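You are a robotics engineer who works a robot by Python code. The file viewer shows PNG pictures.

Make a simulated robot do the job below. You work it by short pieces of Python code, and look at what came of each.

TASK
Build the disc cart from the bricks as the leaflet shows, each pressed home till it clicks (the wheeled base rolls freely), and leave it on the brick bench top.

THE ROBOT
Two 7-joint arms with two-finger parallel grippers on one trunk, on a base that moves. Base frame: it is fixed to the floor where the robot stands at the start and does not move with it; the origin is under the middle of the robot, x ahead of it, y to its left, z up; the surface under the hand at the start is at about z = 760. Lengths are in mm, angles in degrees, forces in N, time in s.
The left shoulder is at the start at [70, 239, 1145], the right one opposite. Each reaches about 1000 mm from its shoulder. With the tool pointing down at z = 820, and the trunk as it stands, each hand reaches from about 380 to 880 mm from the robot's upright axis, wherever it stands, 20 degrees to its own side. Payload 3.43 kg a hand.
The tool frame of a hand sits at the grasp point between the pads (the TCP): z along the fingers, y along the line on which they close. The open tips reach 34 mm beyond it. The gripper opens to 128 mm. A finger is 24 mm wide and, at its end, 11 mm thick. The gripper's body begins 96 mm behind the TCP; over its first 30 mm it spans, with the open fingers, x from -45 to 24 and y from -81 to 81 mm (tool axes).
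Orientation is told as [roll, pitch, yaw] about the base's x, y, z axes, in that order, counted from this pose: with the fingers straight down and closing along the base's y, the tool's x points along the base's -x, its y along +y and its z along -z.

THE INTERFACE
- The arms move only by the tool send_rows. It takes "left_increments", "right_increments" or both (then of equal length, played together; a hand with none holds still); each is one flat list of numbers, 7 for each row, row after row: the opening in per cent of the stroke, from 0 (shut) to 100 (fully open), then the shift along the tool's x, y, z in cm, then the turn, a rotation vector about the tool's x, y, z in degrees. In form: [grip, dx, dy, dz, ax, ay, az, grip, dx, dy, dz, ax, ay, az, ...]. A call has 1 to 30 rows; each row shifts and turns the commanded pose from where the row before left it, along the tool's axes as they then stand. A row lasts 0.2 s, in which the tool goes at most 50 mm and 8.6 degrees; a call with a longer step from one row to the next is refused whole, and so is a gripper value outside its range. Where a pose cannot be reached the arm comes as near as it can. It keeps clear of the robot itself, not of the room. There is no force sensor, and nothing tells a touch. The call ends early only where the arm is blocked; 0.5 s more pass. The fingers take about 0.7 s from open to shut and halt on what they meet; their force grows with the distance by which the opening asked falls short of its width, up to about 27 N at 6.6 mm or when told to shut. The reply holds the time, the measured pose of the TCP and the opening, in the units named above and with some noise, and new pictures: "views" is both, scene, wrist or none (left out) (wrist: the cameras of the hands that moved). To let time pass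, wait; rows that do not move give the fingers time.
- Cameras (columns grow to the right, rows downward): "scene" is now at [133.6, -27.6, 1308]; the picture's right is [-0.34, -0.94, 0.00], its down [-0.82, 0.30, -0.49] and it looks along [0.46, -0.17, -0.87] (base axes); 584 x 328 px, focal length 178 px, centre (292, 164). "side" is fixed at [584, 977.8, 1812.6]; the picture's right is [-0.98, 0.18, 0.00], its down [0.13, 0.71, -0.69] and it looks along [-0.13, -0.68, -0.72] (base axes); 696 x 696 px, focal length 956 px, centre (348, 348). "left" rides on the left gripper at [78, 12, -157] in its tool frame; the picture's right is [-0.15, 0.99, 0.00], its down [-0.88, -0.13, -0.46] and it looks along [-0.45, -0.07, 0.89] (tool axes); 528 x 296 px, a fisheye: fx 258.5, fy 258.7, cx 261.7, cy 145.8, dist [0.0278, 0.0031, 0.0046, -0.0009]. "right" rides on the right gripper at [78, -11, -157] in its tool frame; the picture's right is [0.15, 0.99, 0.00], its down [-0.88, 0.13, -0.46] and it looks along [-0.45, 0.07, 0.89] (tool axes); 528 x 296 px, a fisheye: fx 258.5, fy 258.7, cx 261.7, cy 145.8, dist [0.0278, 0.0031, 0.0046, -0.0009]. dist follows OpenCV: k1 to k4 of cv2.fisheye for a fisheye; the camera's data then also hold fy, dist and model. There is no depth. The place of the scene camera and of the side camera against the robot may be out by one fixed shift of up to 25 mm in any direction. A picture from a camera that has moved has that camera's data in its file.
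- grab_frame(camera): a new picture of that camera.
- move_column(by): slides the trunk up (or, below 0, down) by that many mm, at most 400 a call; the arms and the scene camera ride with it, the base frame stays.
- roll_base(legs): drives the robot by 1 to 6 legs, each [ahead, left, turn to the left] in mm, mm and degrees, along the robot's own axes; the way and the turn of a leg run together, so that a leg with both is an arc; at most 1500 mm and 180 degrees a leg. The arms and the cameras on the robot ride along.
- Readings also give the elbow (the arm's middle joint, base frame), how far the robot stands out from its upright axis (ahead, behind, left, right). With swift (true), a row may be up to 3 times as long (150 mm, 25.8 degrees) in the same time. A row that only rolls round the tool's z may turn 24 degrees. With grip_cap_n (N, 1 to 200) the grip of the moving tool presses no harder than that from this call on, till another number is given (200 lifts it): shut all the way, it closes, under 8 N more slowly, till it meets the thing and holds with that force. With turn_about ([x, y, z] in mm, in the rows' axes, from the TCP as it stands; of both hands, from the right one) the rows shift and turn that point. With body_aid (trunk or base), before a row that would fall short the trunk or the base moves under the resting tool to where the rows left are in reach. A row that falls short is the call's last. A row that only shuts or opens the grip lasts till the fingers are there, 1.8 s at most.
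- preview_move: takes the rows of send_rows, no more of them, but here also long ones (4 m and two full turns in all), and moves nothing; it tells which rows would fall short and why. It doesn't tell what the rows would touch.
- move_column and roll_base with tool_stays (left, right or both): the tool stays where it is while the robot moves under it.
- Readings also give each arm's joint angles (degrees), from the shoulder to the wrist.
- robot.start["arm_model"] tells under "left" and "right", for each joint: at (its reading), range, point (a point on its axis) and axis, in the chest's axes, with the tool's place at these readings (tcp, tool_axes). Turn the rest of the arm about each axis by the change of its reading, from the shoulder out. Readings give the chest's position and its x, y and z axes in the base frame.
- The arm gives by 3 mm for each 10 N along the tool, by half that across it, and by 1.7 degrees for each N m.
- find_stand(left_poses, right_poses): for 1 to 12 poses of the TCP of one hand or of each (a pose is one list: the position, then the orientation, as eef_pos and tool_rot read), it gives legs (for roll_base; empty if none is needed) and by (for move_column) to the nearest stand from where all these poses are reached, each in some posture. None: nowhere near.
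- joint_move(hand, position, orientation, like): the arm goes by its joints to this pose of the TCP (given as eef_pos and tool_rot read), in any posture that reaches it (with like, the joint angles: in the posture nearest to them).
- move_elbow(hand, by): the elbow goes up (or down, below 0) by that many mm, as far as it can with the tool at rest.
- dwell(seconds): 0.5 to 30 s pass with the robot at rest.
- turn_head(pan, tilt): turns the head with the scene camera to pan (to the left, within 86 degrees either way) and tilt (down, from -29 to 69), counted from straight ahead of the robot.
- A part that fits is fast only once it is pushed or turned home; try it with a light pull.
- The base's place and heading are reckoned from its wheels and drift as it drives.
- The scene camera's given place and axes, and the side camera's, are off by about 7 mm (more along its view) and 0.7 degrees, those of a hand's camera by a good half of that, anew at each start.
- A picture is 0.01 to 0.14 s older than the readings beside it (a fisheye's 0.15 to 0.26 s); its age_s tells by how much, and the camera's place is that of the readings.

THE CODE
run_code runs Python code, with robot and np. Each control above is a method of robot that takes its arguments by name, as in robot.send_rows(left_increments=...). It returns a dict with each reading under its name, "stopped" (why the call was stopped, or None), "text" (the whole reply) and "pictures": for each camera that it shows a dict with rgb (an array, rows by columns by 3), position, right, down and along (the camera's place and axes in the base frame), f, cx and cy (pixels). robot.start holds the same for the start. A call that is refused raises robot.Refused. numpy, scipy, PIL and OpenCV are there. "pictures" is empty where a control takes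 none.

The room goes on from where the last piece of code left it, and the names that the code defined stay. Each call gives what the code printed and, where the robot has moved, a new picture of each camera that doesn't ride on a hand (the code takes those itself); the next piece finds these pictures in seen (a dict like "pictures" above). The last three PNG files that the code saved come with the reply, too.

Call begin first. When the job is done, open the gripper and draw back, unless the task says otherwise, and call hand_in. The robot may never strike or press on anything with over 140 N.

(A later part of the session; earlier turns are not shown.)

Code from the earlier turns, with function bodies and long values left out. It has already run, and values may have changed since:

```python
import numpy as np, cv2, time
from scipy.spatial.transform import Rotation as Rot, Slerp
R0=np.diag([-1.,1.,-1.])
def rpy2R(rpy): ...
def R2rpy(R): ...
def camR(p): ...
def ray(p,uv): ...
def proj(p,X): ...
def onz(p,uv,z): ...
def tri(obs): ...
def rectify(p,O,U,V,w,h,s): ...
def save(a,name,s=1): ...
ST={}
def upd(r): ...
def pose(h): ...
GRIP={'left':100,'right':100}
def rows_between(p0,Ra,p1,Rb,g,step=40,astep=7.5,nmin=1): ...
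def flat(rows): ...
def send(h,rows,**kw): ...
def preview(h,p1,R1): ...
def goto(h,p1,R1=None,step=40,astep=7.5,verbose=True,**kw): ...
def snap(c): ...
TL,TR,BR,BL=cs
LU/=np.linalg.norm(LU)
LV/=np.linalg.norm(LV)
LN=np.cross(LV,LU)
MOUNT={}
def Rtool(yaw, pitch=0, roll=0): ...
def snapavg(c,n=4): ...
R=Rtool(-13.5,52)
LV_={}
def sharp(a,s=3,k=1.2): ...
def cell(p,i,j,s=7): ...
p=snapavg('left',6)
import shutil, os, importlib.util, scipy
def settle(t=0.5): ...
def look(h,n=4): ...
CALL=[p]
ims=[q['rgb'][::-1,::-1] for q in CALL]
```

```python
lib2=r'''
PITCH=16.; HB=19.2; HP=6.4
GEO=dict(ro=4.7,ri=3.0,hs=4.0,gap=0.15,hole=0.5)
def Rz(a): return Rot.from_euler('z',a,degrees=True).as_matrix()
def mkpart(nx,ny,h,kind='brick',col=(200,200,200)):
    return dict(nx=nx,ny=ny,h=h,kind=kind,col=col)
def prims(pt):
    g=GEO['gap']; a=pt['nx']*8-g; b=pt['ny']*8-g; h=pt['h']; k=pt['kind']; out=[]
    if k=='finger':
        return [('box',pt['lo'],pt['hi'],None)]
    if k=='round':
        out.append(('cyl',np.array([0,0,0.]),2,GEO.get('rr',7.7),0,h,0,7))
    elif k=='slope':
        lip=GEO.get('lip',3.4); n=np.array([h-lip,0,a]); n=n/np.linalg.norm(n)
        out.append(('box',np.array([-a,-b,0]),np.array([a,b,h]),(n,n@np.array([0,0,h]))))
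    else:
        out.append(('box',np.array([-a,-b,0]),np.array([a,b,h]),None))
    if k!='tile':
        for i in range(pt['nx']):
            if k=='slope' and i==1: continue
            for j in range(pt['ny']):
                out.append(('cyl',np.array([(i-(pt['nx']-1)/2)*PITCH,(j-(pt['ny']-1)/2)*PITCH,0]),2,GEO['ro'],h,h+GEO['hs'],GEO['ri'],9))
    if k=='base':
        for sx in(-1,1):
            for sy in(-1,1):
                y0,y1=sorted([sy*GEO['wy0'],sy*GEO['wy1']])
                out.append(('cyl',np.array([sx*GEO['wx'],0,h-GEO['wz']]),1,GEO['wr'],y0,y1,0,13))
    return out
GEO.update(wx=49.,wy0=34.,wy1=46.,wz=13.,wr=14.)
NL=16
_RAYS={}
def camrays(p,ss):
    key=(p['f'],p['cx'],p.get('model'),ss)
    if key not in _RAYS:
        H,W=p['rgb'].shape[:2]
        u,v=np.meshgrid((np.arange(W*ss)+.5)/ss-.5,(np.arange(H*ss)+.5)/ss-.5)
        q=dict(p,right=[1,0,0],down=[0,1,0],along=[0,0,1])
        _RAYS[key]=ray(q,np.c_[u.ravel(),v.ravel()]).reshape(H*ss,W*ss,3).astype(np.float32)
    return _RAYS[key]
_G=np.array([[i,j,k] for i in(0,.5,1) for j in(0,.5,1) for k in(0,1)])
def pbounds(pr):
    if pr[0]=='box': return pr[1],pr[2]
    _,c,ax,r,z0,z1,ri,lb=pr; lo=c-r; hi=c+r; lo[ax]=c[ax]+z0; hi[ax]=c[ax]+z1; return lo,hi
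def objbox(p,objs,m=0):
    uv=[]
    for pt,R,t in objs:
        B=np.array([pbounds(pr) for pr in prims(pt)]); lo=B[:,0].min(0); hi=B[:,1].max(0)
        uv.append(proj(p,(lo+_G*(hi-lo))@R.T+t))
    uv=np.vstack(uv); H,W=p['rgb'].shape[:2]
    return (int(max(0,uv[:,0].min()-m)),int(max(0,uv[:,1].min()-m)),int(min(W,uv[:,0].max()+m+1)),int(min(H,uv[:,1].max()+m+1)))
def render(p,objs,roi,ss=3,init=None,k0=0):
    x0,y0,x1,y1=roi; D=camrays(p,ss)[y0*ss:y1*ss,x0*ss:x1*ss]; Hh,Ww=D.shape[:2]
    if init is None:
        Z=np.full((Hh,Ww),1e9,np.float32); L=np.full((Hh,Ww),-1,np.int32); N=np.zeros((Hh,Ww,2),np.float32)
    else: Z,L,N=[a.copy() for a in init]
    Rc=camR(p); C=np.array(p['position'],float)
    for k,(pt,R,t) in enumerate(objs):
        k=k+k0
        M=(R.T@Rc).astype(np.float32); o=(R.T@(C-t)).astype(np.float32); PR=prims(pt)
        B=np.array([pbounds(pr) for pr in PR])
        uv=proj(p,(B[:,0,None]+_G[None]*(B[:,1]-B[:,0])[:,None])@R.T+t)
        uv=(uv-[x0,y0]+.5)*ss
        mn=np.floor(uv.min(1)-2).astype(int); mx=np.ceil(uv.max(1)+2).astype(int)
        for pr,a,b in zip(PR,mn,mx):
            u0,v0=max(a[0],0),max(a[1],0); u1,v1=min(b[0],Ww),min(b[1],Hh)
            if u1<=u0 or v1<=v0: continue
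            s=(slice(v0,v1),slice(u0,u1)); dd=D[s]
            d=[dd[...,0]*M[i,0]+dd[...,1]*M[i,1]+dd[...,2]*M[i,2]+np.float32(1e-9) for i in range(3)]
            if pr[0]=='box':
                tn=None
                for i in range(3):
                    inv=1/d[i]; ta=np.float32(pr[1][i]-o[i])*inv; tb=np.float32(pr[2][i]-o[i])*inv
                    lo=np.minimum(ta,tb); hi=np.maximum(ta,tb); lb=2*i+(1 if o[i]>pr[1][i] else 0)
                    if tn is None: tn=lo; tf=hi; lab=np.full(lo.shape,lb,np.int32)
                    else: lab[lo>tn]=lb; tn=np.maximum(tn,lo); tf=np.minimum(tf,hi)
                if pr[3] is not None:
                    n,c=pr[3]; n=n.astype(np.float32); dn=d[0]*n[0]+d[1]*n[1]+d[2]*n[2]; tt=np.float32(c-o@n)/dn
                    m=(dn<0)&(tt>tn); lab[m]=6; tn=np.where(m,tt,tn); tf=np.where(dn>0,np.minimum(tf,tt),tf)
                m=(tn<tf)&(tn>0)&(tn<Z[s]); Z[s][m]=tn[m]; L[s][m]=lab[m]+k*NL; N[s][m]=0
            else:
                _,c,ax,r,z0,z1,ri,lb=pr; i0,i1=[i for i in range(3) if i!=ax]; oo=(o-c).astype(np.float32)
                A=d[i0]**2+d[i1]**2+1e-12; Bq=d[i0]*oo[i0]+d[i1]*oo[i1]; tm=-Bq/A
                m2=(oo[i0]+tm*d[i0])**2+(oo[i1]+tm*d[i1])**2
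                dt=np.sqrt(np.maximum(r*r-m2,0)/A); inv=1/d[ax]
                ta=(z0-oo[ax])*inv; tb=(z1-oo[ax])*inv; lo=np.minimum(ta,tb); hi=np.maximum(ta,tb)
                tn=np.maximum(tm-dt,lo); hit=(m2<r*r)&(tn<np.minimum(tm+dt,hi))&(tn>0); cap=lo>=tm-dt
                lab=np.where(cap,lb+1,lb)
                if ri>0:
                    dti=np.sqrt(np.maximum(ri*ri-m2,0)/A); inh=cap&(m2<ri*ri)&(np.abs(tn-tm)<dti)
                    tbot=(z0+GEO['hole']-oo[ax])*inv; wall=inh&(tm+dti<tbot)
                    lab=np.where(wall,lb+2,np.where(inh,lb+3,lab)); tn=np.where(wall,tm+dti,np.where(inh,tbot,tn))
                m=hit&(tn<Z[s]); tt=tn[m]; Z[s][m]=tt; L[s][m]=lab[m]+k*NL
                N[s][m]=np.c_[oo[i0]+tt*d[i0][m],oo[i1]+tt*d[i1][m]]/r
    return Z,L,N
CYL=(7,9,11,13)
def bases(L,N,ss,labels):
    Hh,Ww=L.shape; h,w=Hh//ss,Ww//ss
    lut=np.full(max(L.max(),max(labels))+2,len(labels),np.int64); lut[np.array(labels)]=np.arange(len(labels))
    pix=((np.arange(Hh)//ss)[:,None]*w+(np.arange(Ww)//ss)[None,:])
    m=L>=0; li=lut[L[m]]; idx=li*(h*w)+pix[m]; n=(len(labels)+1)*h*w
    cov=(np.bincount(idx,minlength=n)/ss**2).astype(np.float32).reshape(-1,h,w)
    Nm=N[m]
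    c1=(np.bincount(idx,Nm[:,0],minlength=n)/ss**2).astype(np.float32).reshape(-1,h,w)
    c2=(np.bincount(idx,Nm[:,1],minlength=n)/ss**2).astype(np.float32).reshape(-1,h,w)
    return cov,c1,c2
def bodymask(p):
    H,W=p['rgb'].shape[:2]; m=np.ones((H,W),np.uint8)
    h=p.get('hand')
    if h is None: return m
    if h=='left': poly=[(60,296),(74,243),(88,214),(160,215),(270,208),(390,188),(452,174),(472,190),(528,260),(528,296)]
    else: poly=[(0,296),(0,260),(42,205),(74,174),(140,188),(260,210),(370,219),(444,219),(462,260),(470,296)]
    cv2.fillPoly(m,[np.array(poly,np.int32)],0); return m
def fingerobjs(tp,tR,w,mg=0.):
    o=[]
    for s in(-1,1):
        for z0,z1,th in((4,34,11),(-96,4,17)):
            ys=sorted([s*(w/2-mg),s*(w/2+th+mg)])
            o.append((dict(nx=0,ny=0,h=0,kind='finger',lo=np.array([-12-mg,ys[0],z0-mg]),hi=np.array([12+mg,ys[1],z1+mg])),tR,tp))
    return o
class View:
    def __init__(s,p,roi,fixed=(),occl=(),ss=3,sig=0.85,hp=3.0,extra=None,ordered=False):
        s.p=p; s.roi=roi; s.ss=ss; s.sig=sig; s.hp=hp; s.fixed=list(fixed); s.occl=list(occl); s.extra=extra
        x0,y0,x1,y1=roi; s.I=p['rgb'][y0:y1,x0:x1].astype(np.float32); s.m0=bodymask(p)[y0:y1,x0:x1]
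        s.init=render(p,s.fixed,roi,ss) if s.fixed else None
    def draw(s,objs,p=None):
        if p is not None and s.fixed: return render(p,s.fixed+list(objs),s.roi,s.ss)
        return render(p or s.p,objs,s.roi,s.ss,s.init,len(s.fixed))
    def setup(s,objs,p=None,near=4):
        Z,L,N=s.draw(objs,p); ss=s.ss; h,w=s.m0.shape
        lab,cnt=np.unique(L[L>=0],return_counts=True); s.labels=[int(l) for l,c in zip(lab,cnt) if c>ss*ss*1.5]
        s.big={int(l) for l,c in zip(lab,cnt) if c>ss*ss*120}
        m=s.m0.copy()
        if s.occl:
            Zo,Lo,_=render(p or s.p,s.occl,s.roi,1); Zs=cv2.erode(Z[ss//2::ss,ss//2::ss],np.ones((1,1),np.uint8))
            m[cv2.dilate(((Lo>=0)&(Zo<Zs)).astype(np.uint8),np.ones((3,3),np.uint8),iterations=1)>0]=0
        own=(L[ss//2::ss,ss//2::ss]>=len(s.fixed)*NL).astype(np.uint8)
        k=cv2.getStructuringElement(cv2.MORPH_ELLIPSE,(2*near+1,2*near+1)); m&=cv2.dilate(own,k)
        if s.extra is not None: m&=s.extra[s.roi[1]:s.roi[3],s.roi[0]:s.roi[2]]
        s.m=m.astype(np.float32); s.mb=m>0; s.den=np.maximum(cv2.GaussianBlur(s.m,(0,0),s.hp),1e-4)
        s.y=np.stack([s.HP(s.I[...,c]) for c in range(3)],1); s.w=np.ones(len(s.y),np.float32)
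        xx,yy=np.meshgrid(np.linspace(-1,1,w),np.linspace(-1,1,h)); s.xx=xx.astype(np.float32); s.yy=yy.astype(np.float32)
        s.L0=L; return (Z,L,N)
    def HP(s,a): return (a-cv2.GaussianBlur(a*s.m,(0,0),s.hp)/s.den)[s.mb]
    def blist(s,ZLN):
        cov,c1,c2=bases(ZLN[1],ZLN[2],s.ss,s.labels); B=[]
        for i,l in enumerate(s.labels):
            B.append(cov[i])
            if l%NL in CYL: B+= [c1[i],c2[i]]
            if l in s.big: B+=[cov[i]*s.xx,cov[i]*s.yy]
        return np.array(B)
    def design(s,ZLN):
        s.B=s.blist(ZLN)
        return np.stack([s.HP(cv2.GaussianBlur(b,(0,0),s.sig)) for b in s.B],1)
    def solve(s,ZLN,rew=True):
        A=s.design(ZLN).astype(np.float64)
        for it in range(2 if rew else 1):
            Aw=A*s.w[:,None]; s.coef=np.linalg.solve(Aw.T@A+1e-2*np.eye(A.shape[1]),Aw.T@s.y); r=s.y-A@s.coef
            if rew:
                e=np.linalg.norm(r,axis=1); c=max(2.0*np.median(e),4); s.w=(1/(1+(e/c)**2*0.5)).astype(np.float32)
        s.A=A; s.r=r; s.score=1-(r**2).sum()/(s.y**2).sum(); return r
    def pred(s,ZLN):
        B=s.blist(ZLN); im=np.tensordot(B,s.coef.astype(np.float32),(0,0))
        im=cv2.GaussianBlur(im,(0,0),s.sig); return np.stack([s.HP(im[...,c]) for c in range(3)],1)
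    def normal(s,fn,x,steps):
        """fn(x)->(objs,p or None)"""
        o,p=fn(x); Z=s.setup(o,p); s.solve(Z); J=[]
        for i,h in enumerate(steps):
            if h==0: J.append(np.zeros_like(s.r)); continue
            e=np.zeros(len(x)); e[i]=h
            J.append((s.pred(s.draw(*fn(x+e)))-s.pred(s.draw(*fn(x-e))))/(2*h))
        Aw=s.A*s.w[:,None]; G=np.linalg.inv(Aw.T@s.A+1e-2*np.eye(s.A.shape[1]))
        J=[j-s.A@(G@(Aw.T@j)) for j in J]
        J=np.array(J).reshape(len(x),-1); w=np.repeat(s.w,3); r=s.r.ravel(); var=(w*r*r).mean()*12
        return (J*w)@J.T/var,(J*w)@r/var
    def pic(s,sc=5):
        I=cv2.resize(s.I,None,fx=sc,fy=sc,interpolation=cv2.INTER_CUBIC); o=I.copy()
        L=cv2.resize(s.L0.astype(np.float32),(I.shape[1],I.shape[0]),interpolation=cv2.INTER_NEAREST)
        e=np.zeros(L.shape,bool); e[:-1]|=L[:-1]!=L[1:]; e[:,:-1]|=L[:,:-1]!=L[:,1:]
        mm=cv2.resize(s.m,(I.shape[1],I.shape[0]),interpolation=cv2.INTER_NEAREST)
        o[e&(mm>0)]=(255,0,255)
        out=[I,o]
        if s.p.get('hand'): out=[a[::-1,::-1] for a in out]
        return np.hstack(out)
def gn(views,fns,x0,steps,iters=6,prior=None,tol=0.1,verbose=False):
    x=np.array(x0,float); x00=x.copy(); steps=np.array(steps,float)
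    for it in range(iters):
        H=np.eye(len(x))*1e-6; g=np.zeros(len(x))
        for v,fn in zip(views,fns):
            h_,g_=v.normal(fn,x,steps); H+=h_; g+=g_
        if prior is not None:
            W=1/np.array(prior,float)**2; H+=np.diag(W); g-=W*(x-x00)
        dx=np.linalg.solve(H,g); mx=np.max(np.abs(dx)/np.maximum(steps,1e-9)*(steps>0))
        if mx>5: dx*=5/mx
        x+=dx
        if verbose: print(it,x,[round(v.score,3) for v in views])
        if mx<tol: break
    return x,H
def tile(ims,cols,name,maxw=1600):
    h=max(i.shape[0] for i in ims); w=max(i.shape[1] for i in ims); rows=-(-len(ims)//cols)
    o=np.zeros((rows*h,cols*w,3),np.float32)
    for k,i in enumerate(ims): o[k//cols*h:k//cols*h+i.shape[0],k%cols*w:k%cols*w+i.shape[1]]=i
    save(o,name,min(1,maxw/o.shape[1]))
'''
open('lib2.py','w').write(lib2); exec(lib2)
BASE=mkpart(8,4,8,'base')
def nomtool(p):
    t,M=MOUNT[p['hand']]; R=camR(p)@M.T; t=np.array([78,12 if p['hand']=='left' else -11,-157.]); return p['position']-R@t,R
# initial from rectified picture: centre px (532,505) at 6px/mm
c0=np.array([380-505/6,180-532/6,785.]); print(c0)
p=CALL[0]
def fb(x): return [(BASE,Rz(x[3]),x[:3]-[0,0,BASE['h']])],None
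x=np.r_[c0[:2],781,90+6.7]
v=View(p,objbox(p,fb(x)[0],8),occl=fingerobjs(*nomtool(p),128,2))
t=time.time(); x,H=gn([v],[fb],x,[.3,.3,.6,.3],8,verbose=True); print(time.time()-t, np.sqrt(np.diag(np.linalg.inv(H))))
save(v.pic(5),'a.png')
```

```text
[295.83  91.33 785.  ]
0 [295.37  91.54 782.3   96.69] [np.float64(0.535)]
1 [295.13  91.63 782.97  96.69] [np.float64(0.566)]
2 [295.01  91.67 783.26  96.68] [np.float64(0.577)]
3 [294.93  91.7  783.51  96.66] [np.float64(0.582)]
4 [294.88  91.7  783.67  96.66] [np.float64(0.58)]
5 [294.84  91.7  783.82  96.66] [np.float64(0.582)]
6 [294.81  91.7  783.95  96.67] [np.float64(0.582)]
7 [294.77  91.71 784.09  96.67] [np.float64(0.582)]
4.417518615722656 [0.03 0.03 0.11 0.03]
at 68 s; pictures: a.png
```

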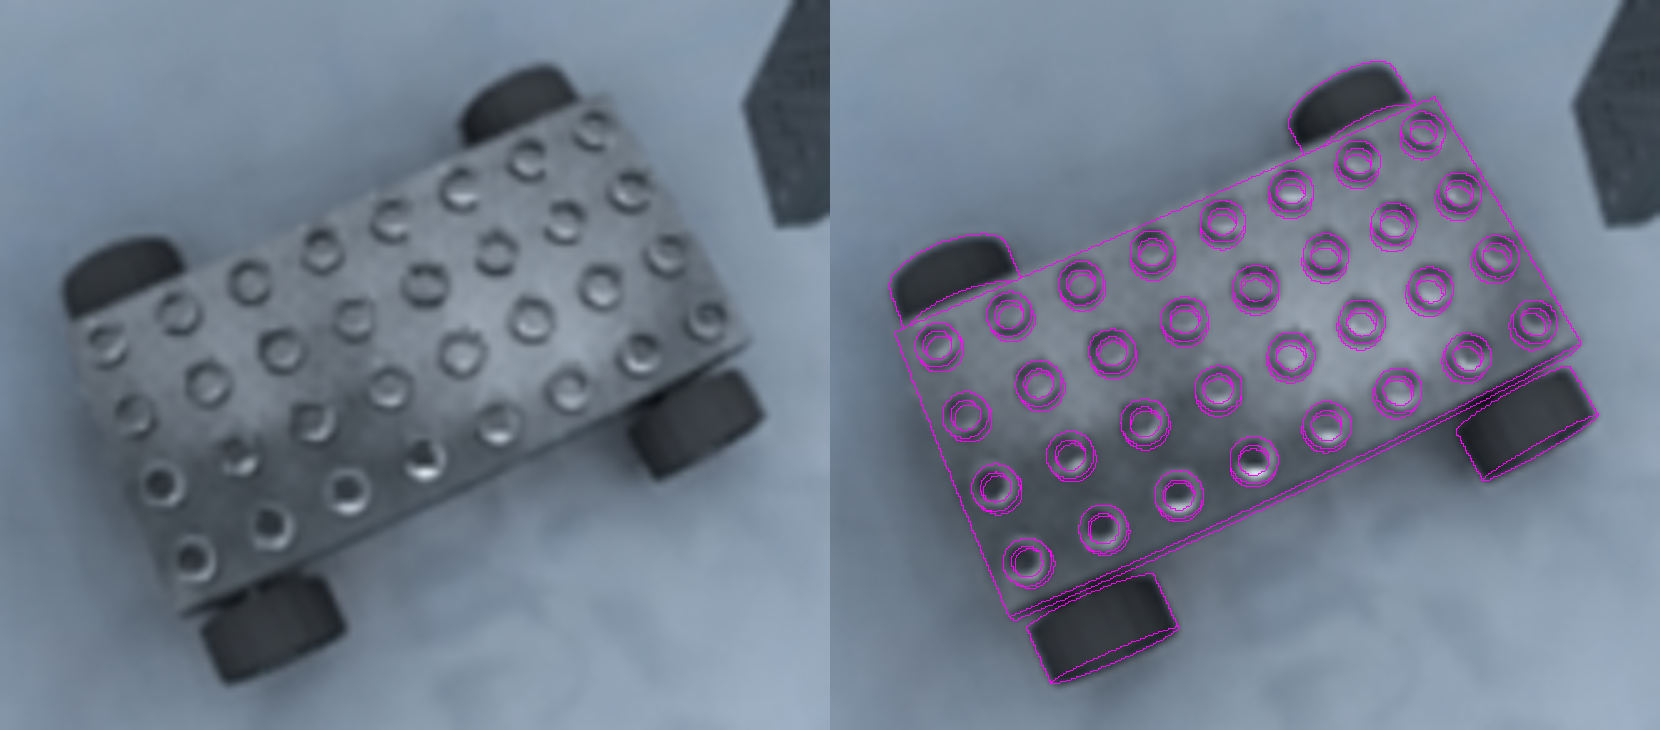

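```python
t=time.time()
XS=[]; VS=[]
for p in CALL:
    x=np.array([294.8,91.7,784,96.67])
    v=View(p,objbox(p,fb(x)[0],10),occl=fingerobjs(*nomtool(p),128,2),sig=1.6,hp=5)
    # coarse search
    best=None
    for dx in(-4,0,4):
        for dy in(-4,0,4):
            xx=x+[dx,dy,0,0]; v.solve(v.setup(fb(xx)[0]),False)
            if best is None or v.score>best[0]: best=(v.score,xx)
    x,H=gn([v],[fb],best[1],[.8,.8,0,.8],3)
    v.sig=.85; v.hp=3
    x,H=gn([v],[fb],x,[.3,.3,.6,.3],4)
    XS.append(x); VS.append(v); print(x,round(v.score,3))
print(time.time()-t)
```

```text
[294.71  91.73 784.43  96.67] 0.584
[294.16  90.84 784.47  96.31] 0.562
[296.99  88.5  785.77  96.61] 0.589
[297.61  87.05 783.81  96.61] 0.57
[292.12  91.26 783.53  96.6 ] 0.473
[289.72  89.68 786.84  96.65] 0.558
[288.54  88.09 785.33  96.68] 0.691
[296.31  90.87 787.38  96.72] 0.68
[294.05  88.21 785.7   96.58] 0.662
[292.64  91.65 787.07  96.76] 0.623
[293.75  89.95 783.94  96.7 ] 0.699
28.413130044937134
at 68 s; pictures: none, as the robot has not moved
```

```python
def fitgeo(keys,idx,iters=3):
    g0=np.array([GEO[k] if k!='H' else BASE['h'] for k in keys],float); n=len(keys)
    def setg(g):
        for k,val in zip(keys,g):
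            if k=='H': BASE['h']=val
            else: GEO[k]=val
    def fn(x): setg(x[4:]); return fb(x[:4])
    g=g0.copy()
    for it in range(iters):
        Hs=np.zeros((n,n)); gs=np.zeros(n); keep=[]
        for i in idx:
            H,b=VS[i].normal(fn,np.r_[XS[i],g],[.3,.3,.6,.3]+[.3]*n)
            Ai=np.linalg.inv(H[:4,:4]); Hs+=H[4:,4:]-H[4:,:4]@Ai@H[:4,4:]; gs+=b[4:]-H[4:,:4]@Ai@b[:4]; keep.append((Ai,H[:4,4:],b[:4]))
        dg=np.linalg.solve(Hs+np.eye(n)*1.0,gs); g=g+dg
        for i,(Ai,Hc,b) in zip(idx,keep): XS[i]=XS[i]+Ai@(b-Hc@dg)
        setg(g); print(dict(zip(keys,np.round(g,2).tolist())),np.round([VS[i].score for i in idx],3))
t=time.time()
fitgeo(['ro','ri','hs','wx','wy0','wy1','wz','wr','H','gap'],[2,5,7,8,9],4); print(time.time()-t)
tile([VS[7].pic(5),VS[9].pic(5)],1,'a.png')
```

```text
{'ro': 4.63, 'ri': 3.13, 'hs': 3.92, 'wx': 49.14, 'wy0': 33.45, 'wy1': 46.22, 'wz': 15.11, 'wr': 13.84, 'H': 8.43, 'gap': 0.09} [0.59 0.56 0.69 0.66 0.62]
{'ro': 4.6, 'ri': 3.18, 'hs': 3.93, 'wx': 49.14, 'wy0': 32.97, 'wy1': 46.26, 'wz': 16.68, 'wr': 13.77, 'H': 9.16, 'gap': 0.12} [0.64 0.61 0.73 0.72 0.69]
{'ro': 4.6, 'ri': 3.19, 'hs': 3.95, 'wx': 49.12, 'wy0': 32.55, 'wy1': 46.29, 'wz': 17.63, 'wr': 13.77, 'H': 9.49, 'gap': 0.13} [0.67 0.65 0.79 0.76 0.75]
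{'ro': 4.61, 'ri': 3.18, 'hs': 3.97, 'wx': 49.14, 'wy0': 32.22, 'wy1': 46.3, 'wz': 17.98, 'wr': 13.82, 'H': 9.77, 'gap': 0.15} [0.69 0.66 0.81 0.78 0.77]
25.516304969787598
at 68 s; pictures: a.png
```

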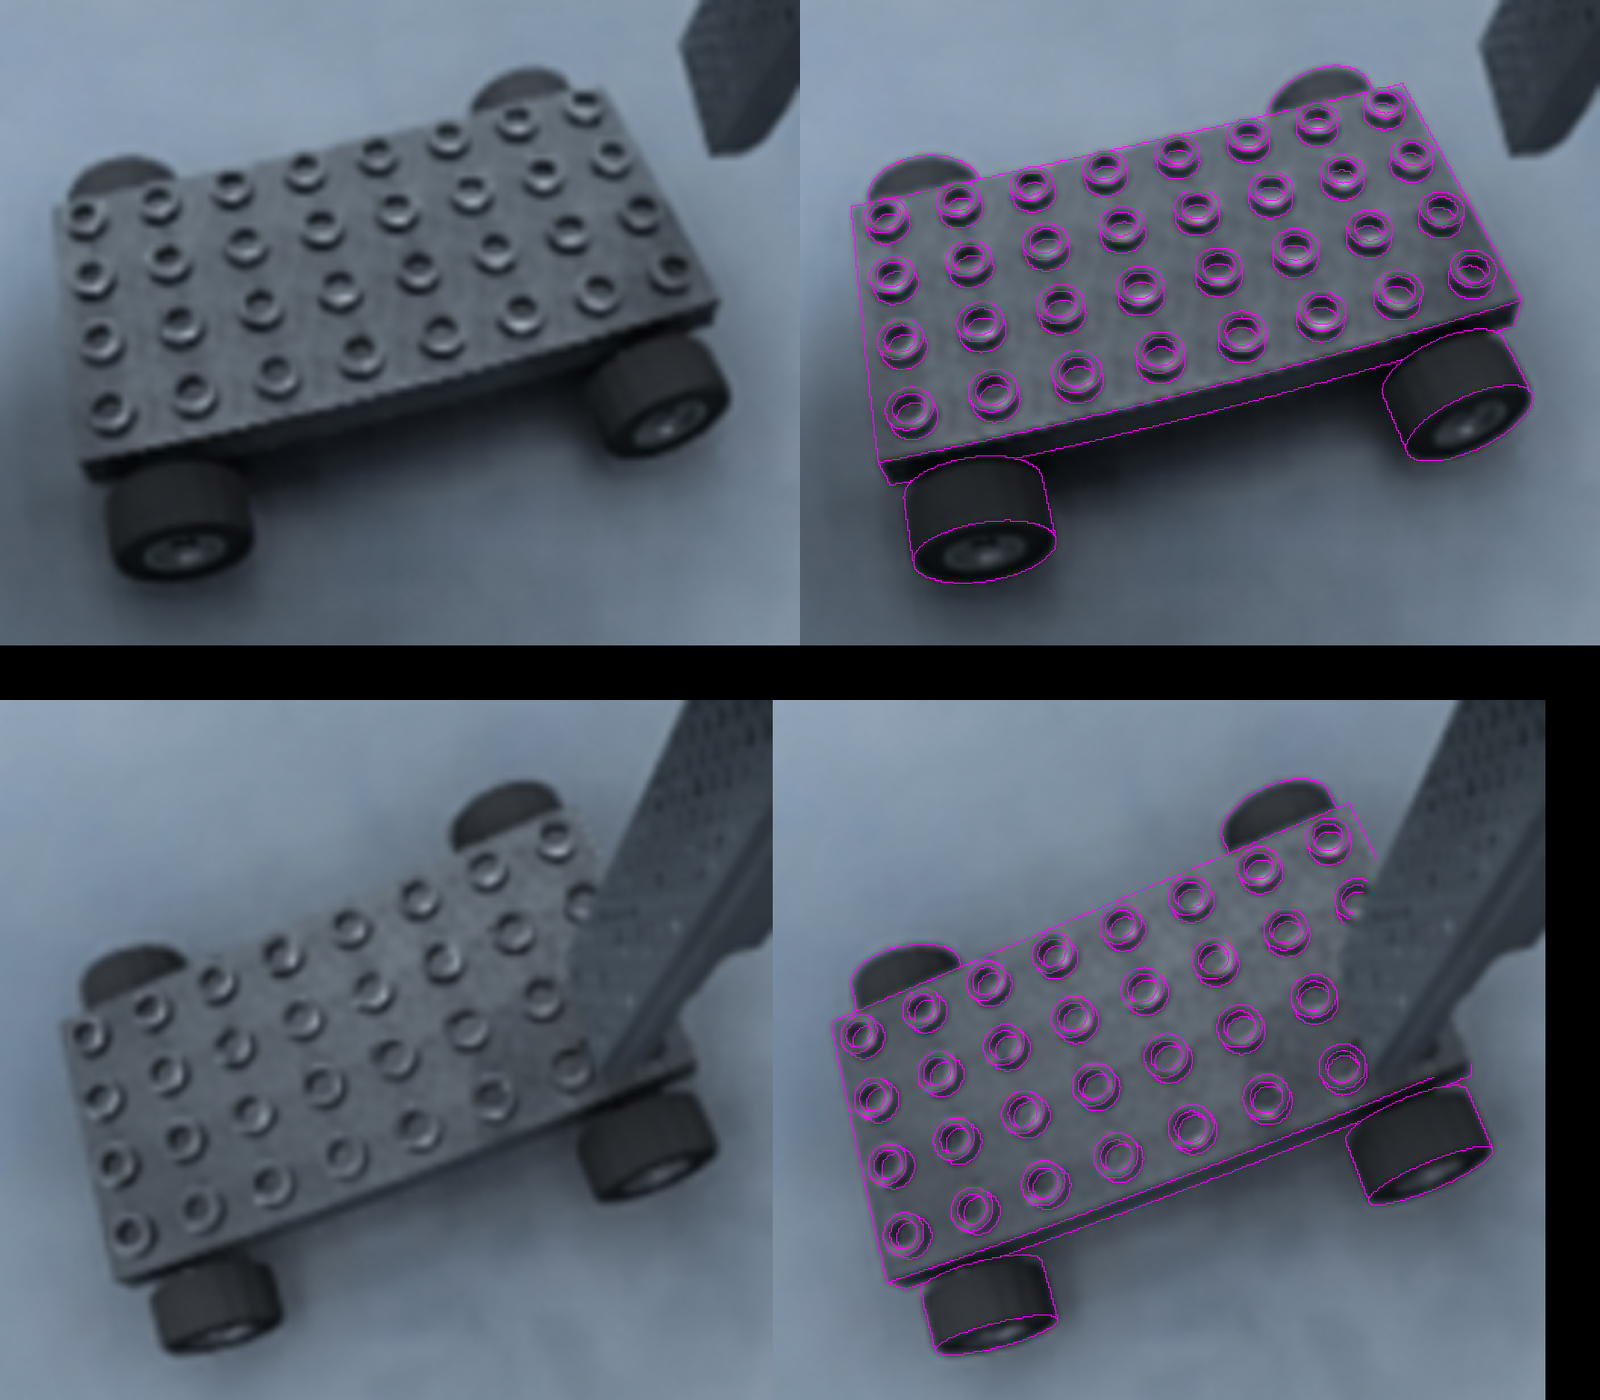

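```python
fitgeo(['ro','ri','hs','wx','wy0','wy1','wz','wr','H'],range(11),3)
from scipy.optimize import least_squares
def corr(p,d,src='cam'):
    if src=='cam': C=np.array(p['position']); Rc=camR(p)
    else:
        t=np.array([78,12 if p['hand']=='left' else -11,-157.]); C=p['tp']+p['tR']@t; Rc=p['tR']@MOUNT[p['hand']][1]
    R2=Rc@Rot.from_rotvec(np.radians(d[3:6])).as_matrix()
    return dict(p,position=C+Rc@d[:3],right=R2[:,0],down=R2[:,1],along=R2[:,2])
G=np.array([[i*16-56,j*16-24,0] for i in range(8) for j in range(4)],float)
def handeye(P,XS,src):
    def res(z):
        o=[]
        for p,x in zip(P,XS):
            q=corr(p,z[:6],src)
            a=(G@Rz(x[3]).T+x[:3]-p['position'])@camR(p); b=(G@Rz(z[9]).T+z[6:9]-q['position'])@camR(q)
            o.append(np.r_[(a.mean(0)-b.mean(0))*[1,1,.5],((proj(p,G@Rz(x[3]).T+x[:3])-proj(q,G@Rz(z[9]).T+z[6:9]))).ravel()*0.15])
        return np.array(o)
    s=least_squares(lambda z:res(z).ravel(),np.r_[np.zeros(6),np.mean(XS,0)])
    print(src,s.x,'sd',np.sqrt(np.diag(np.linalg.inv(s.jac.T@s.jac)))*.4); print(res(s.x)[:,:3].T); return s.x
for src in ['cam','tcp']: z=handeye(CALL,XS,src)
```

```text
{'ro': 4.57, 'ri': 3.22, 'hs': 3.84, 'wx': 49.13, 'wy0': 32.18, 'wy1': 46.36, 'wz': 18.0, 'wr': 13.88, 'H': 9.62} [0.57 0.55 0.69 0.54 0.45 0.67 0.73 0.81 0.78 0.77 0.71]
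{'ro': 4.56, 'ri': 3.22, 'hs': 3.82, 'wx': 49.12, 'wy0': 32.11, 'wy1': 46.37, 'wz': 18.02, 'wr': 13.91, 'H': 9.66} [0.63 0.64 0.69 0.6  0.53 0.67 0.75 0.81 0.78 0.77 0.74]
{'ro': 4.59, 'ri': 3.2, 'hs': 3.81, 'wx': 49.11, 'wy0': 32.01, 'wy1': 46.36, 'wz': 18.11, 'wr': 13.91, 'H': 9.7} [0.67 0.7  0.69 0.65 0.63 0.67 0.76 0.81 0.78 0.77 0.74]
cam [-10.06   1.88  -4.97  -0.17   1.71  -2.09 293.09  87.04 792.09  99.18] sd [1.21 1.07 0.51 0.24 0.32 0.39 0.14 0.14 0.53 0.49]
[[ 0.88 -0.17  0.1   0.32  0.1   0.02  0.38 -0.56 -0.22 -0.82 -0.21]
 [ 0.23 -0.09  0.18 -0.52  0.21  0.16  0.21  0.76 -0.6  -0.4  -0.17]
 [-0.   -0.44  0.2  -0.17  0.16 -0.35  0.12 -0.15 -0.21  0.23  0.58]]
tcp [ -6.43   1.67  -4.18  -0.11   0.59  -0.19 294.07  87.36 791.47  97.03] sd [1.21 1.07 0.51 0.24 0.32 0.4  0.14 0.14 0.53 0.49]
[[-0.76  0.21 -0.18  0.34 -0.13 -1.03  0.33  0.23  0.45  0.38  0.08]
 [-0.77 -0.09 -0.23  0.38 -0.44  0.01  0.59  0.09  0.33 -0.03  0.13]
 [ 0.46  0.19 -0.06  0.32 -0.49 -0.3  -0.36 -0.27  0.08  0.17  0.35]]
at 68 s; pictures: none, as the robot has not moved
```

```python
goto('left',[290,90,850],Rtool(0))
T=[]; cum=np.zeros(3)
for d in [(0,0,0),(0,0,0),(2,0,0),(-2,0,0),(0,2,0),(0,-2,0),(.5,0,0),(.5,0,0),(.5,0,0),(0,.5,0),(0,.5,0),(0,0,10),(0,0,-10),(20,20,0),(-20,-20,0),(0,0,0)]:
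    d=np.array(d,float); cum=cum+d
    send('left',[[100,*(R0.T@d/10),0,0,0]]); q=look('left',3); q['cum']=cum.copy(); T.append(q)
x=None
for q in T:
    v=View(q,objbox(q,fb(XS[1])[0],10),occl=fingerobjs(*nomtool(q),128,2))
    x,H=gn([v],[fb],XS[1] if x is None else x,[.3,.3,.6,.3],5)
    q['vis']=q['position']-x[:3]; q['x']=x
m=lambda k:np.array([q[k]-q['cum'] for q in T])
for a,b,c,q in zip(m('tp')-m('tp').mean(0),m('position')-m('position').mean(0),m('vis')-m('vis').mean(0),T): print(q['cum'],'tcp',a,'cam',b,'vis',c,np.degrees(Rot.from_matrix(camR(q)@camR(T[0]).T).as_rotvec()),round(q['x'][3],2))
```

```text
left at [289.4  90.2 849. ] [0.0, 0.0, -0.3] err [-0.6  0.2 -1. ] [ 0.   0.  -0.3] q [66.8, 40.9, -87.5, 111.4, 68.6, -84.4, 81.4]
[0. 0. 0.] tcp [-0.01  0.29 -0.37] cam [-0.83 -0.06 -0.11] vis [-0.04  0.65  0.09] [0. 0. 0.] 96.75
[0. 0. 0.] tcp [-0.01  0.29 -0.27] cam [-0.73 -0.06 -0.01] vis [0.02 0.65 0.16] [0. 0. 0.] 96.76
[2. 0. 0.] tcp [ 0.79 -0.31  0.43] cam [-0.23  0.04  0.09] vis [0.05 0.31 0.23] [-0.03  0.01 -0.03] 96.71
[0. 0. 0.] tcp [-0.01  1.09 -1.47] cam [-0.13  0.84 -1.31] vis [-0.16  0.38 -0.78] [ 0.06 -0.02 -0.13] 96.6
[0. 2. 0.] tcp [ 0.09 -1.01  0.33] cam [-0.13  0.34 -0.51] vis [0.02 0.13 0.26] [ 0.03 -0.05 -0.11] 96.62
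[0. 0. 0.] tcp [-0.91  0.79  0.13] cam [-0.53 -1.16  0.69] vis [-0.24 -0.12  0.42] [ 0.03  0.03 -0.06] 96.68
[0.5 0.  0. ] tcp [ 0.09 -0.11  1.33] cam [1.37 0.04 1.69] vis [ 0.25 -0.67 -0.09] [ 0.09 -0.07 -0.02] 96.61
[1. 0. 0.] tcp [-0.41 -0.11  1.33] cam [0.77 0.04 1.69] vis [-0.66 -0.74  0.31] [ 0.09 -0.07 -0.03] 96.7
[1.5 0.  0. ] tcp [ 1.19 -0.11  1.63] cam [-0.53  1.04  1.79] vis [-0.56  0.3   1.09] [ 0.03 -0.   -0.18] 96.7
[1.5 0.5 0. ] tcp [ 0.79  0.99 -0.97] cam [-0.63  0.84 -1.11] vis [ 0.13 -0.2   0.07] [ 0.11 -0.04 -0.14] 96.62
[1.5 1.  0. ] tcp [ 0.69  0.39 -0.77] cam [-0.83  0.24 -1.01] vis [ 0.08 -0.36 -0.26] [ 0.11 -0.04 -0.14] 96.56
[ 1.5  1.  10. ] tcp [-1.41  0.19 -0.47] cam [0.77 0.14 0.19] vis [ 0.09 -0.01 -0.71] [ 0.02 -0.05 -0.1 ] 96.57
[1.5 1.  0. ] tcp [ 0.79 -0.91  0.03] cam [ 0.77 -0.36  0.49] vis [ 0.05  0.17 -0.01] [-0.11  0.03 -0.08] 96.7
[21.5 21.   0. ] tcp [-0.71  0.09  0.73] cam [ 0.87 -0.36  0.09] vis [ 0.62 -0.57  0.25] [-0.02  0.03 -0.04] 96.75
[1.5 1.  0. ] tcp [-0.51 -0.91 -0.77] cam [-0.03 -0.86 -1.31] vis [ 0.12 -0.02 -0.5 ] [-0.02 -0.01 -0.07] 96.69
[1.5 1.  0. ] tcp [-0.41 -0.71 -0.87] cam [ 0.07 -0.66 -1.31] vis [ 0.23  0.09 -0.5 ] [-0.01 -0.   -0.06] 96.68
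at 85 s; pictures: scene, side
```

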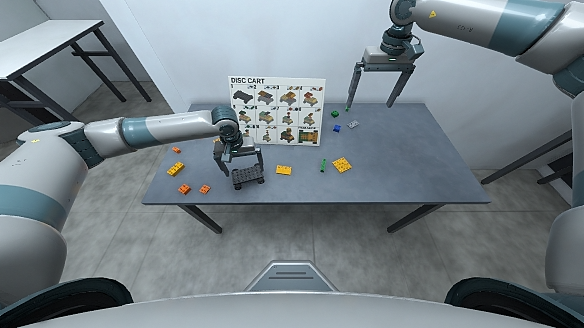

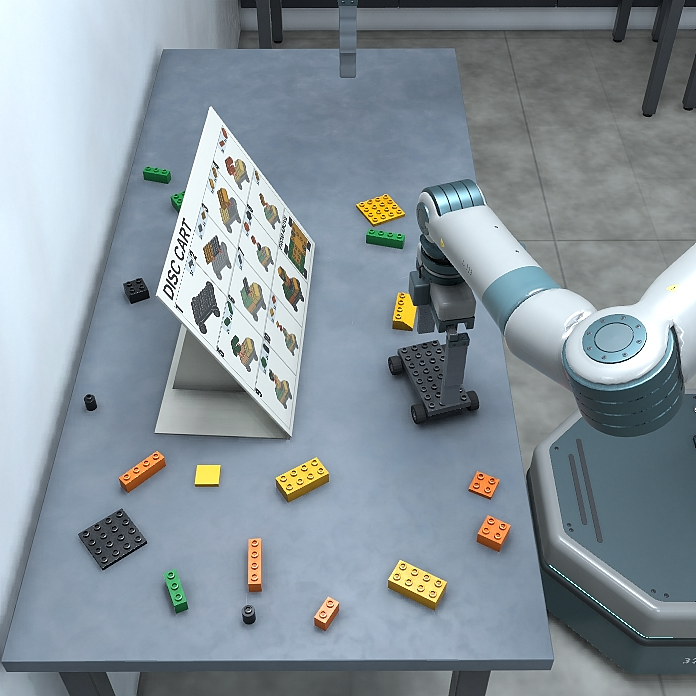

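```python
lib3=r'''
CMD={}; DIF={'left':[],'right':[]}
def rv(R): return np.degrees(Rot.from_matrix(R).as_rotvec())
def Rv(v): return Rot.from_rotvec(np.radians(v)).as_matrix()
def logdiff(h):
    p,R=pose(h); d=np.r_[p-CMD[h][0],rv(R@CMD[h][1].T)]; DIF[h].append(d); return d
def resync(h,n=12):
    d=np.mean(DIF[h][-n:],0); CMD[h]=(CMD[h][0]+d[:3],Rv(d[3:])@CMD[h][1]); DIF[h][:]=[x-d for x in DIF[h][-n:]]; return d
def hard(h): CMD[h]=pose(h); DIF[h][:]=[np.zeros(6)]
def path(h,wps,step=40,astep=7.5,verbose=True,free=True,**kw):
    p0,Ra=CMD[h]; rows=[]
    for w in wps:
        p1=np.array(w[0],float); R1=Ra if w[1] is None else w[1]; st=w[2] if len(w)>2 else step
        rows+=rows_between(p0,Ra,p1,R1,GRIP[h],st,astep); p0,Ra=p1,R1
    r=send(h,rows,**kw); CMD[h]=(p0,Ra)
    p,R=pose(h); d=np.r_[p-p0,rv(R@Ra.T)]
    if r.get('stopped') or 'short' in r['text']:
        print(r['text']); hard(h); raise RuntimeError('move stopped / short')
    if free:
        DIF[h].append(d)
        if np.abs(d[:3]).max()>6 or np.abs(d[3:]).max()>2: print('LARGE DIFF',d,r['text']); raise RuntimeError('diff')
    if verbose: print(h,'cmd',p0,R2rpy(Ra),'diff',d,'q',ST[h+'_joint angles'])
    return d
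def go(h,p1,R1=None,**kw): return path(h,[(p1,R1)],**kw)
def rel(h,d,**kw): return go(h,CMD[h][0]+np.array(d,float),**kw)
def ok(h,wps):
    p0,Ra=CMD[h]; rows=[]
    for st,ast in((40,7.5),(80,15),(200,30)):
        p0,Ra=CMD[h]; rows=[]
        for w in wps:
            p1=np.array(w[0],float); R1=Ra if w[1] is None else w[1]
            rows+=rows_between(p0,Ra,p1,R1,GRIP[h],st,ast); p0,Ra=p1,R1
        if len(rows)<=30: break
    t=robot.preview_move(**{h+'_increments':flat(rows)})['text']
    if 'every row is in reach' not in t: print('PREVIEW',t); return False
    return True
def settle(t=0.5): return upd(robot.dwell(seconds=t))
def look(h,n=4):
    settle(); p=snapavg(h,n); p['cp'],p['cR']=CMD[h]; p['w']=ST[h+'_width']; return p
'''
open('lib3.py','w').write(lib3); exec(lib3)
CMD['left']=(m('tp').mean(0)+cum, Rot.from_matrix([q['tR'] for q in T]).mean().as_matrix()); print(CMD['left'][0],R2rpy(CMD['left'][1]))
hard('right')
CAL={'left':[],'right':[]}
plan=[([300,90,845],-83,0,0),([300,60,845],-83,0,0),([300,130,845],-83,0,0),([200,90,860],-83,0,0),([390,130,860],-83,0,0),([300,90,990],-83,0,0),([300,100,860],-83,25,0),([300,100,865],-83,0,22),([300,100,865],-83,0,-22),([290,90,845],0,0,0),([280,90,860],0,30,0),([290,90,845],85,0,0),([290,-10,860],0,0,0),([290,220,860],0,0,0)]
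for pos,yaw,pit,rol in plan:
    Rg=Rtool(yaw,pit,rol)
    if not ok('left',[(pos,Rg)]): continue
    go('left',pos,Rg); CAL['left'].append(look('left'))
print(np.mean(DIF['left'],0),np.std(DIF['left'],0))
tile([q['rgb'][::-1,::-1] for q in CAL['left']],3,'a.png')
```

```text
[290.91  90.51 849.17] [ 0.   0.  -0.3]
left cmd [300.  90. 845.] [  0.   0. -83.] diff [-0.3  -0.8   0.8  -0.2  -0.02  0.2 ] q [73.8, 40.4, -97.0, 109.4, 71.9, -77.6, -0.7]
left cmd [300.  60. 845.] [  0.   0. -83.] diff [-0.5   0.9   0.2  -0.1  -0.01  0.3 ] q [73.6, 36.4, -96.5, 107.5, 71.9, -78.6, 1.3]
left cmd [300. 130. 845.] [  0.   0. -83.] diff [-0.7  -0.7   1.2  -0.2  -0.02  0.2 ] q [74.1, 45.5, -97.9, 111.2, 72.0, -76.2, -3.7]
left cmd [200.  90. 860.] [  0.   0. -83.] diff [ 1.    0.    1.   -0.19 -0.12  0.4 ] q [72.0, 42.2, -98.0, 126.8, 66.6, -82.2, 15.0]
left cmd [390. 130. 860.] [  0.   0. -83.] diff [ 0.4  -0.6   1.4  -0.21  0.07  0.3 ] q [76.0, 40.9, -95.0, 93.9, 78.1, -76.4, -17.4]
left cmd [300.  90. 990.] [  0.   0. -83.] diff [ 1.4   0.7  -0.3  -0.19 -0.12  0.3 ] q [85.4, 42.5, -90.9, 115.7, 84.9, -87.6, 1.1]
left cmd [300. 100. 860.] [  0. -25. -83.] diff [-1.3  -0.6   0.2   0.01 -0.09  0.14] q [64.6, 54.3, -88.3, 114.0, 73.7, -54.3, -13.0]
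left cmd [300. 100. 865.] [ 22.  -0. -83.] diff [ 0.    0.9   0.1  -0.2  -0.02  0.3 ] q [68.3, 41.9, -95.4, 123.6, 43.5, -87.6, 13.7]
left cmd [300. 100. 865.] [-22.   0. -83.] diff [ 0.    0.3   0.4   0.14 -0.29  0.2 ] q [70.1, 38.6, -87.7, 93.4, 94.3, -87.4, -18.8]
left cmd [290.  90. 845.] [0. 0. 0.] diff [ 1.3 -0.4 -0.6  0.1 -0.1  0.3] q [67.1, 40.6, -88.9, 110.7, 68.5, -83.4, 82.0]
left cmd [280.  90. 860.] [  0. -30.   0.] diff [ 0.1   0.6   0.7  -0.09 -0.2   0.35] q [63.0, 41.6, -95.9, 129.3, 29.3, -91.1, 102.1]
left cmd [290.  90. 845.] [ 0.  0. 85.] diff [ 0.3   1.6   0.7  -0.02 -0.2   0.4 ] q [51.2, 38.0, -67.1, 110.7, 60.7, -97.2, 160.4]
left cmd [290. -10. 860.] [0. 0. 0.] diff [ 0.8 -0.2  0.1  0.2  0.1  0.4] q [63.2, 27.3, -80.6, 104.3, 66.1, -92.4, 85.2]
left cmd [290. 220. 860.] [0. 0. 0.] diff [-1.9 -1.  -2.  -0.1  0.2  0.5] q [59.4, 56.9, -78.4, 115.2, 68.9, -83.9, 68.5]
[ 0.04  0.05  0.28 -0.07 -0.06  0.31] [0.91 0.76 0.83 0.13 0.12 0.1 ]
at 120 s; pictures: scene, side, a.png
```

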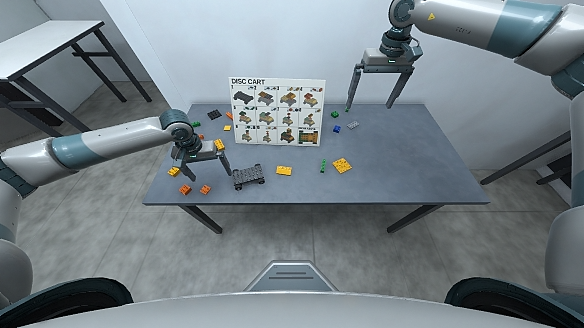

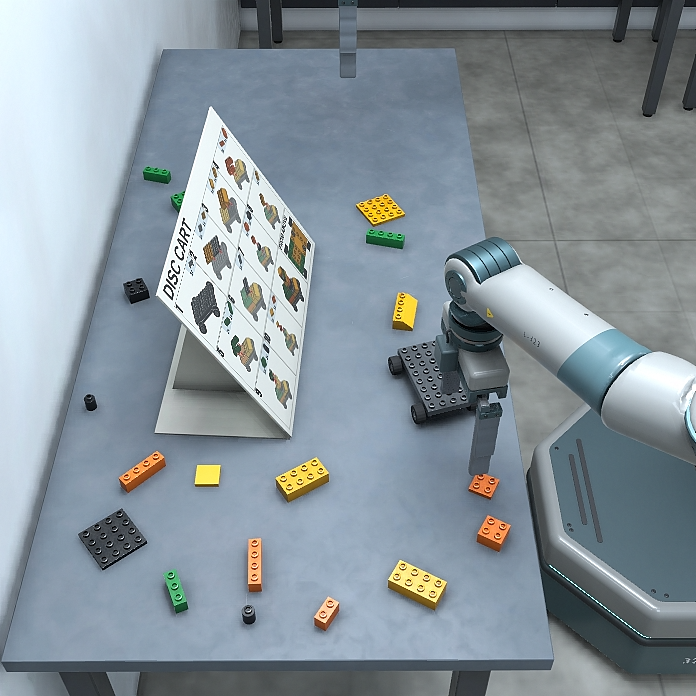

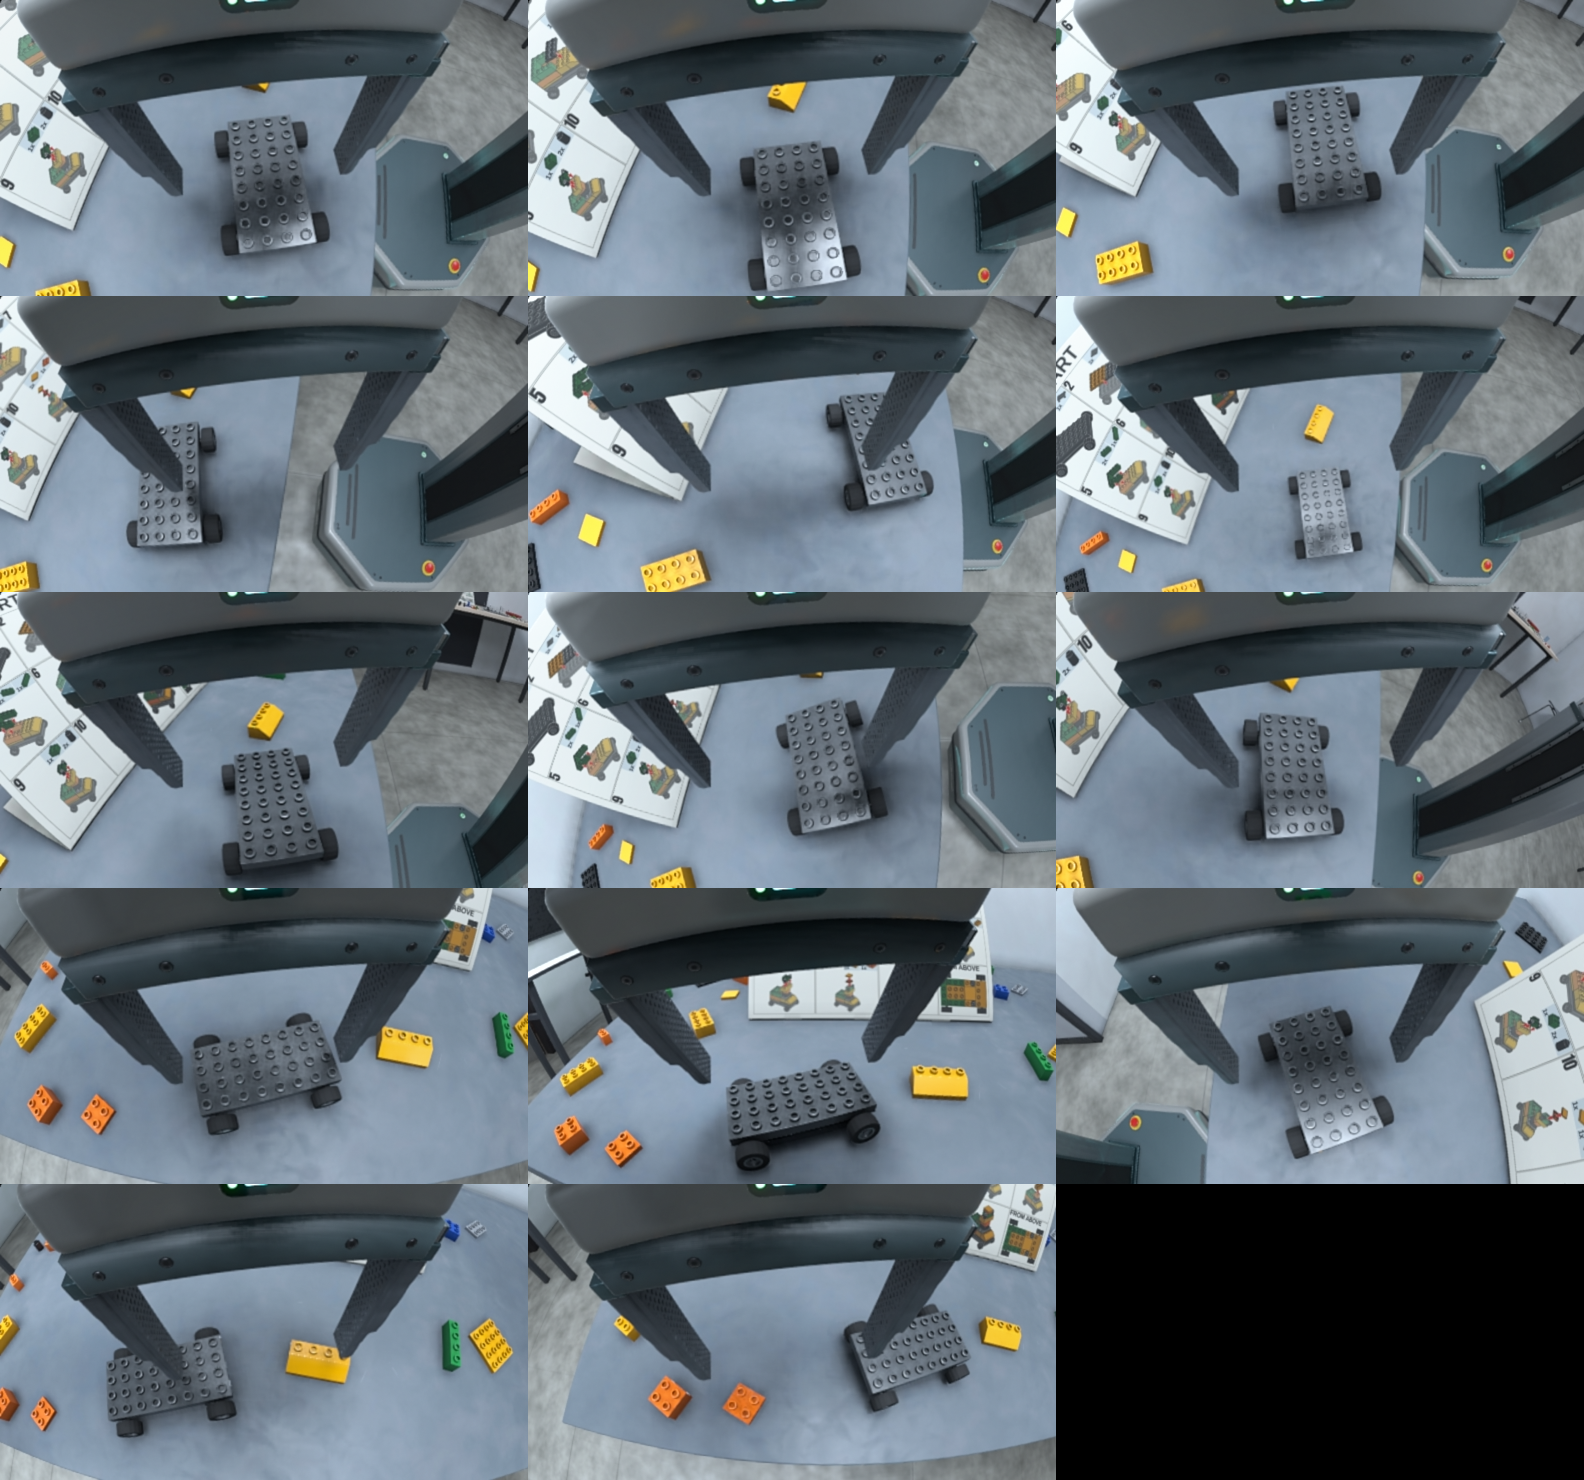

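```python
d=resync('left',14)
for q in CAL['left']: q['cp']=q['cp']+d[:3]; q['cR']=Rv(d[3:])@q['cR']
go('left',[330,400,960],Rtool(-10))
go('right',[290,-100,960],Rtool(0))
plan=[([290,90,850],0,0,0),([280,90,860],0,30,0),([290,-10,860],0,0,0),([290,200,860],0,0,0),([290,90,845],-70,0,0),([290,90,845],50,0,0),([295,90,845],97,0,0),([295,115,845],97,0,0),([295,50,845],97,0,0),([200,90,860],97,0,0),([370,70,860],97,0,0),([295,90,980],97,0,0),([295,80,860],97,25,0),([295,80,865],97,0,22),([295,80,865],97,0,-20)]
for pos,yaw,pit,rol in plan:
    Rg=Rtool(yaw,pit,rol)
    if not ok('right',[(pos,Rg)]): continue
    go('right',pos,Rg); CAL['right'].append(look('right'))
print(np.mean(DIF['right'],0),np.std(DIF['right'],0))
d=resync('right',16)
for q in CAL['right']: q['cp']=q['cp']+d[:3]; q['cR']=Rv(d[3:])@q['cR']
tile([q['rgb'][::-1,::-1] for q in CAL['right']],3,'a.png')
```

```text
left cmd [330. 400. 960.] [  0.   0. -10.] diff [-1.1   0.1   0.4  -0.03 -0.2   0.1 ] q [65.1, 74.9, -71.1, 106.9, 82.2, -86.5, 31.8]
right cmd [ 290. -100.  960.] [0. 0. 0.] diff [-0.5  2.1 -0.3  0.1  0.5 -0.5] q [86.3, 16.0, -96.2, 98.8, -94.3, 83.3, -106.9]
right cmd [290.  90. 850.] [0. 0. 0.] diff [ 1.7  2.7  1.   0.1  0.5 -0.5] q [76.1, -9.6, -100.7, 73.8, -100.8, 78.2, -104.3]
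right cmd [280.  90. 860.] [  0. -30.   0.] diff [ 0.1   2.2   1.    0.09  0.5  -0.55] q [79.2, -8.8, -111.7, 96.7, -133.5, 78.7, -72.4]
right cmd [290. -10. 860.] [0. 0. 0.] diff [-1.2  1.7  0.3  0.2  0.4 -0.1] q [80.5, 3.1, -104.3, 87.2, -98.9, 74.9, -103.8]
PREVIEW right hand would fall short: row 6 (row 6: joint 2 at its end (1 is at the shoulder); short by 12.0 mm and 0.0 degrees; no clear posture reaches the last pose from here; it does with the base 100.0 mm ahead and 0.0 to the left; it does with the tool turned by [15.0, 0.0, 0.0] degrees about the base axes; with body_aid the robot looks for a place from which the rows are in reach)
right cmd [290.  90. 845.] [  0.   0. -70.] diff [ 0.4   2.2   1.9  -0.11  0.6  -0.2 ] q [75.2, -9.6, -100.5, 73.5, -101.6, 78.5, -34.6]
right cmd [290.  90. 845.] [ 0.  0. 50.] diff [ 0.5   1.9   0.4   0.48  0.25 -0.2 ] q [79.1, -10.0, -105.9, 74.2, -96.7, 73.3, -153.6]
PREVIEW right hand would fall short: row 4, 5, 6, 7 (row 4: joint 7 at its end (1 is at the shoulder); short by 1.0 mm and 6.0 degrees; another posture of the arm reaches the last pose; with body_aid the robot looks for a place from which the rows are in reach)
PREVIEW right hand would fall short: row 4, 5, 6, 7 (row 4: joint 7 at its end (1 is at the shoulder); short by 4.0 mm and 7.0 degrees; another posture of the arm reaches the last pose; with body_aid the robot looks for a place from which the rows are in reach)
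PREVIEW right hand would fall short: row 4, 5, 6, 7 (row 4: joint 7 at its end (1 is at the shoulder); short by 6.0 mm and 7.0 degrees; another posture of the arm reaches the last pose; with body_aid the robot looks for a place from which the rows are in reach)
PREVIEW right hand would fall short: row 5, 6, 7 (row 5: joint 7 at its end (1 is at the shoulder); short by 7.0 mm and 3.0 degrees; another posture of the arm reaches the last pose; with body_aid the robot looks for a place from which the rows are in reach)
PREVIEW right hand would fall short: row 3, 4, 5, 6, 7 (row 3: joint 7 at its end (1 is at the shoulder); short by 11.0 mm and 6.0 degrees; another posture of the arm reaches the last pose; with body_aid the robot looks for a place from which the rows are in reach)
PREVIEW right hand would fall short: row 4, 5, 6, 7 (row 4: joint 7 at its end (1 is at the shoulder); short by 19.0 mm and 7.0 degrees; another posture of the arm reaches the last pose; with body_aid the robot looks for a place from which the rows are in reach)
PREVIEW right hand would fall short: row 4, 5, 6, 7, 8 (row 4: joint 7 at its end (1 is at the shoulder); short by 1.0 mm and 5.0 degrees; another posture of the arm reaches the last pose; with body_aid the robot looks for a place from which the rows are in reach)
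PREVIEW right hand would fall short: row 3, 4, 5, 6, 7 (row 3: joint 7 at its end (1 is at the shoulder); short by 3.0 mm and 7.0 degrees; another posture of the arm reaches the last pose; with body_aid the robot looks for a place from which the rows are in reach)
right cmd [295.  80. 865.] [-20.   0.  97.] diff [ 0.    1.6   1.2  -0.04  0.3  -0.1 ] q [92.6, -11.6, -122.9, 92.0, -112.2, 57.0, -171.7]
[ 0.12  1.8   0.69  0.1   0.38 -0.27] [0.78 0.75 0.67 0.17 0.18 0.2 ]
at 141 s; pictures: scene, side, a.png
```

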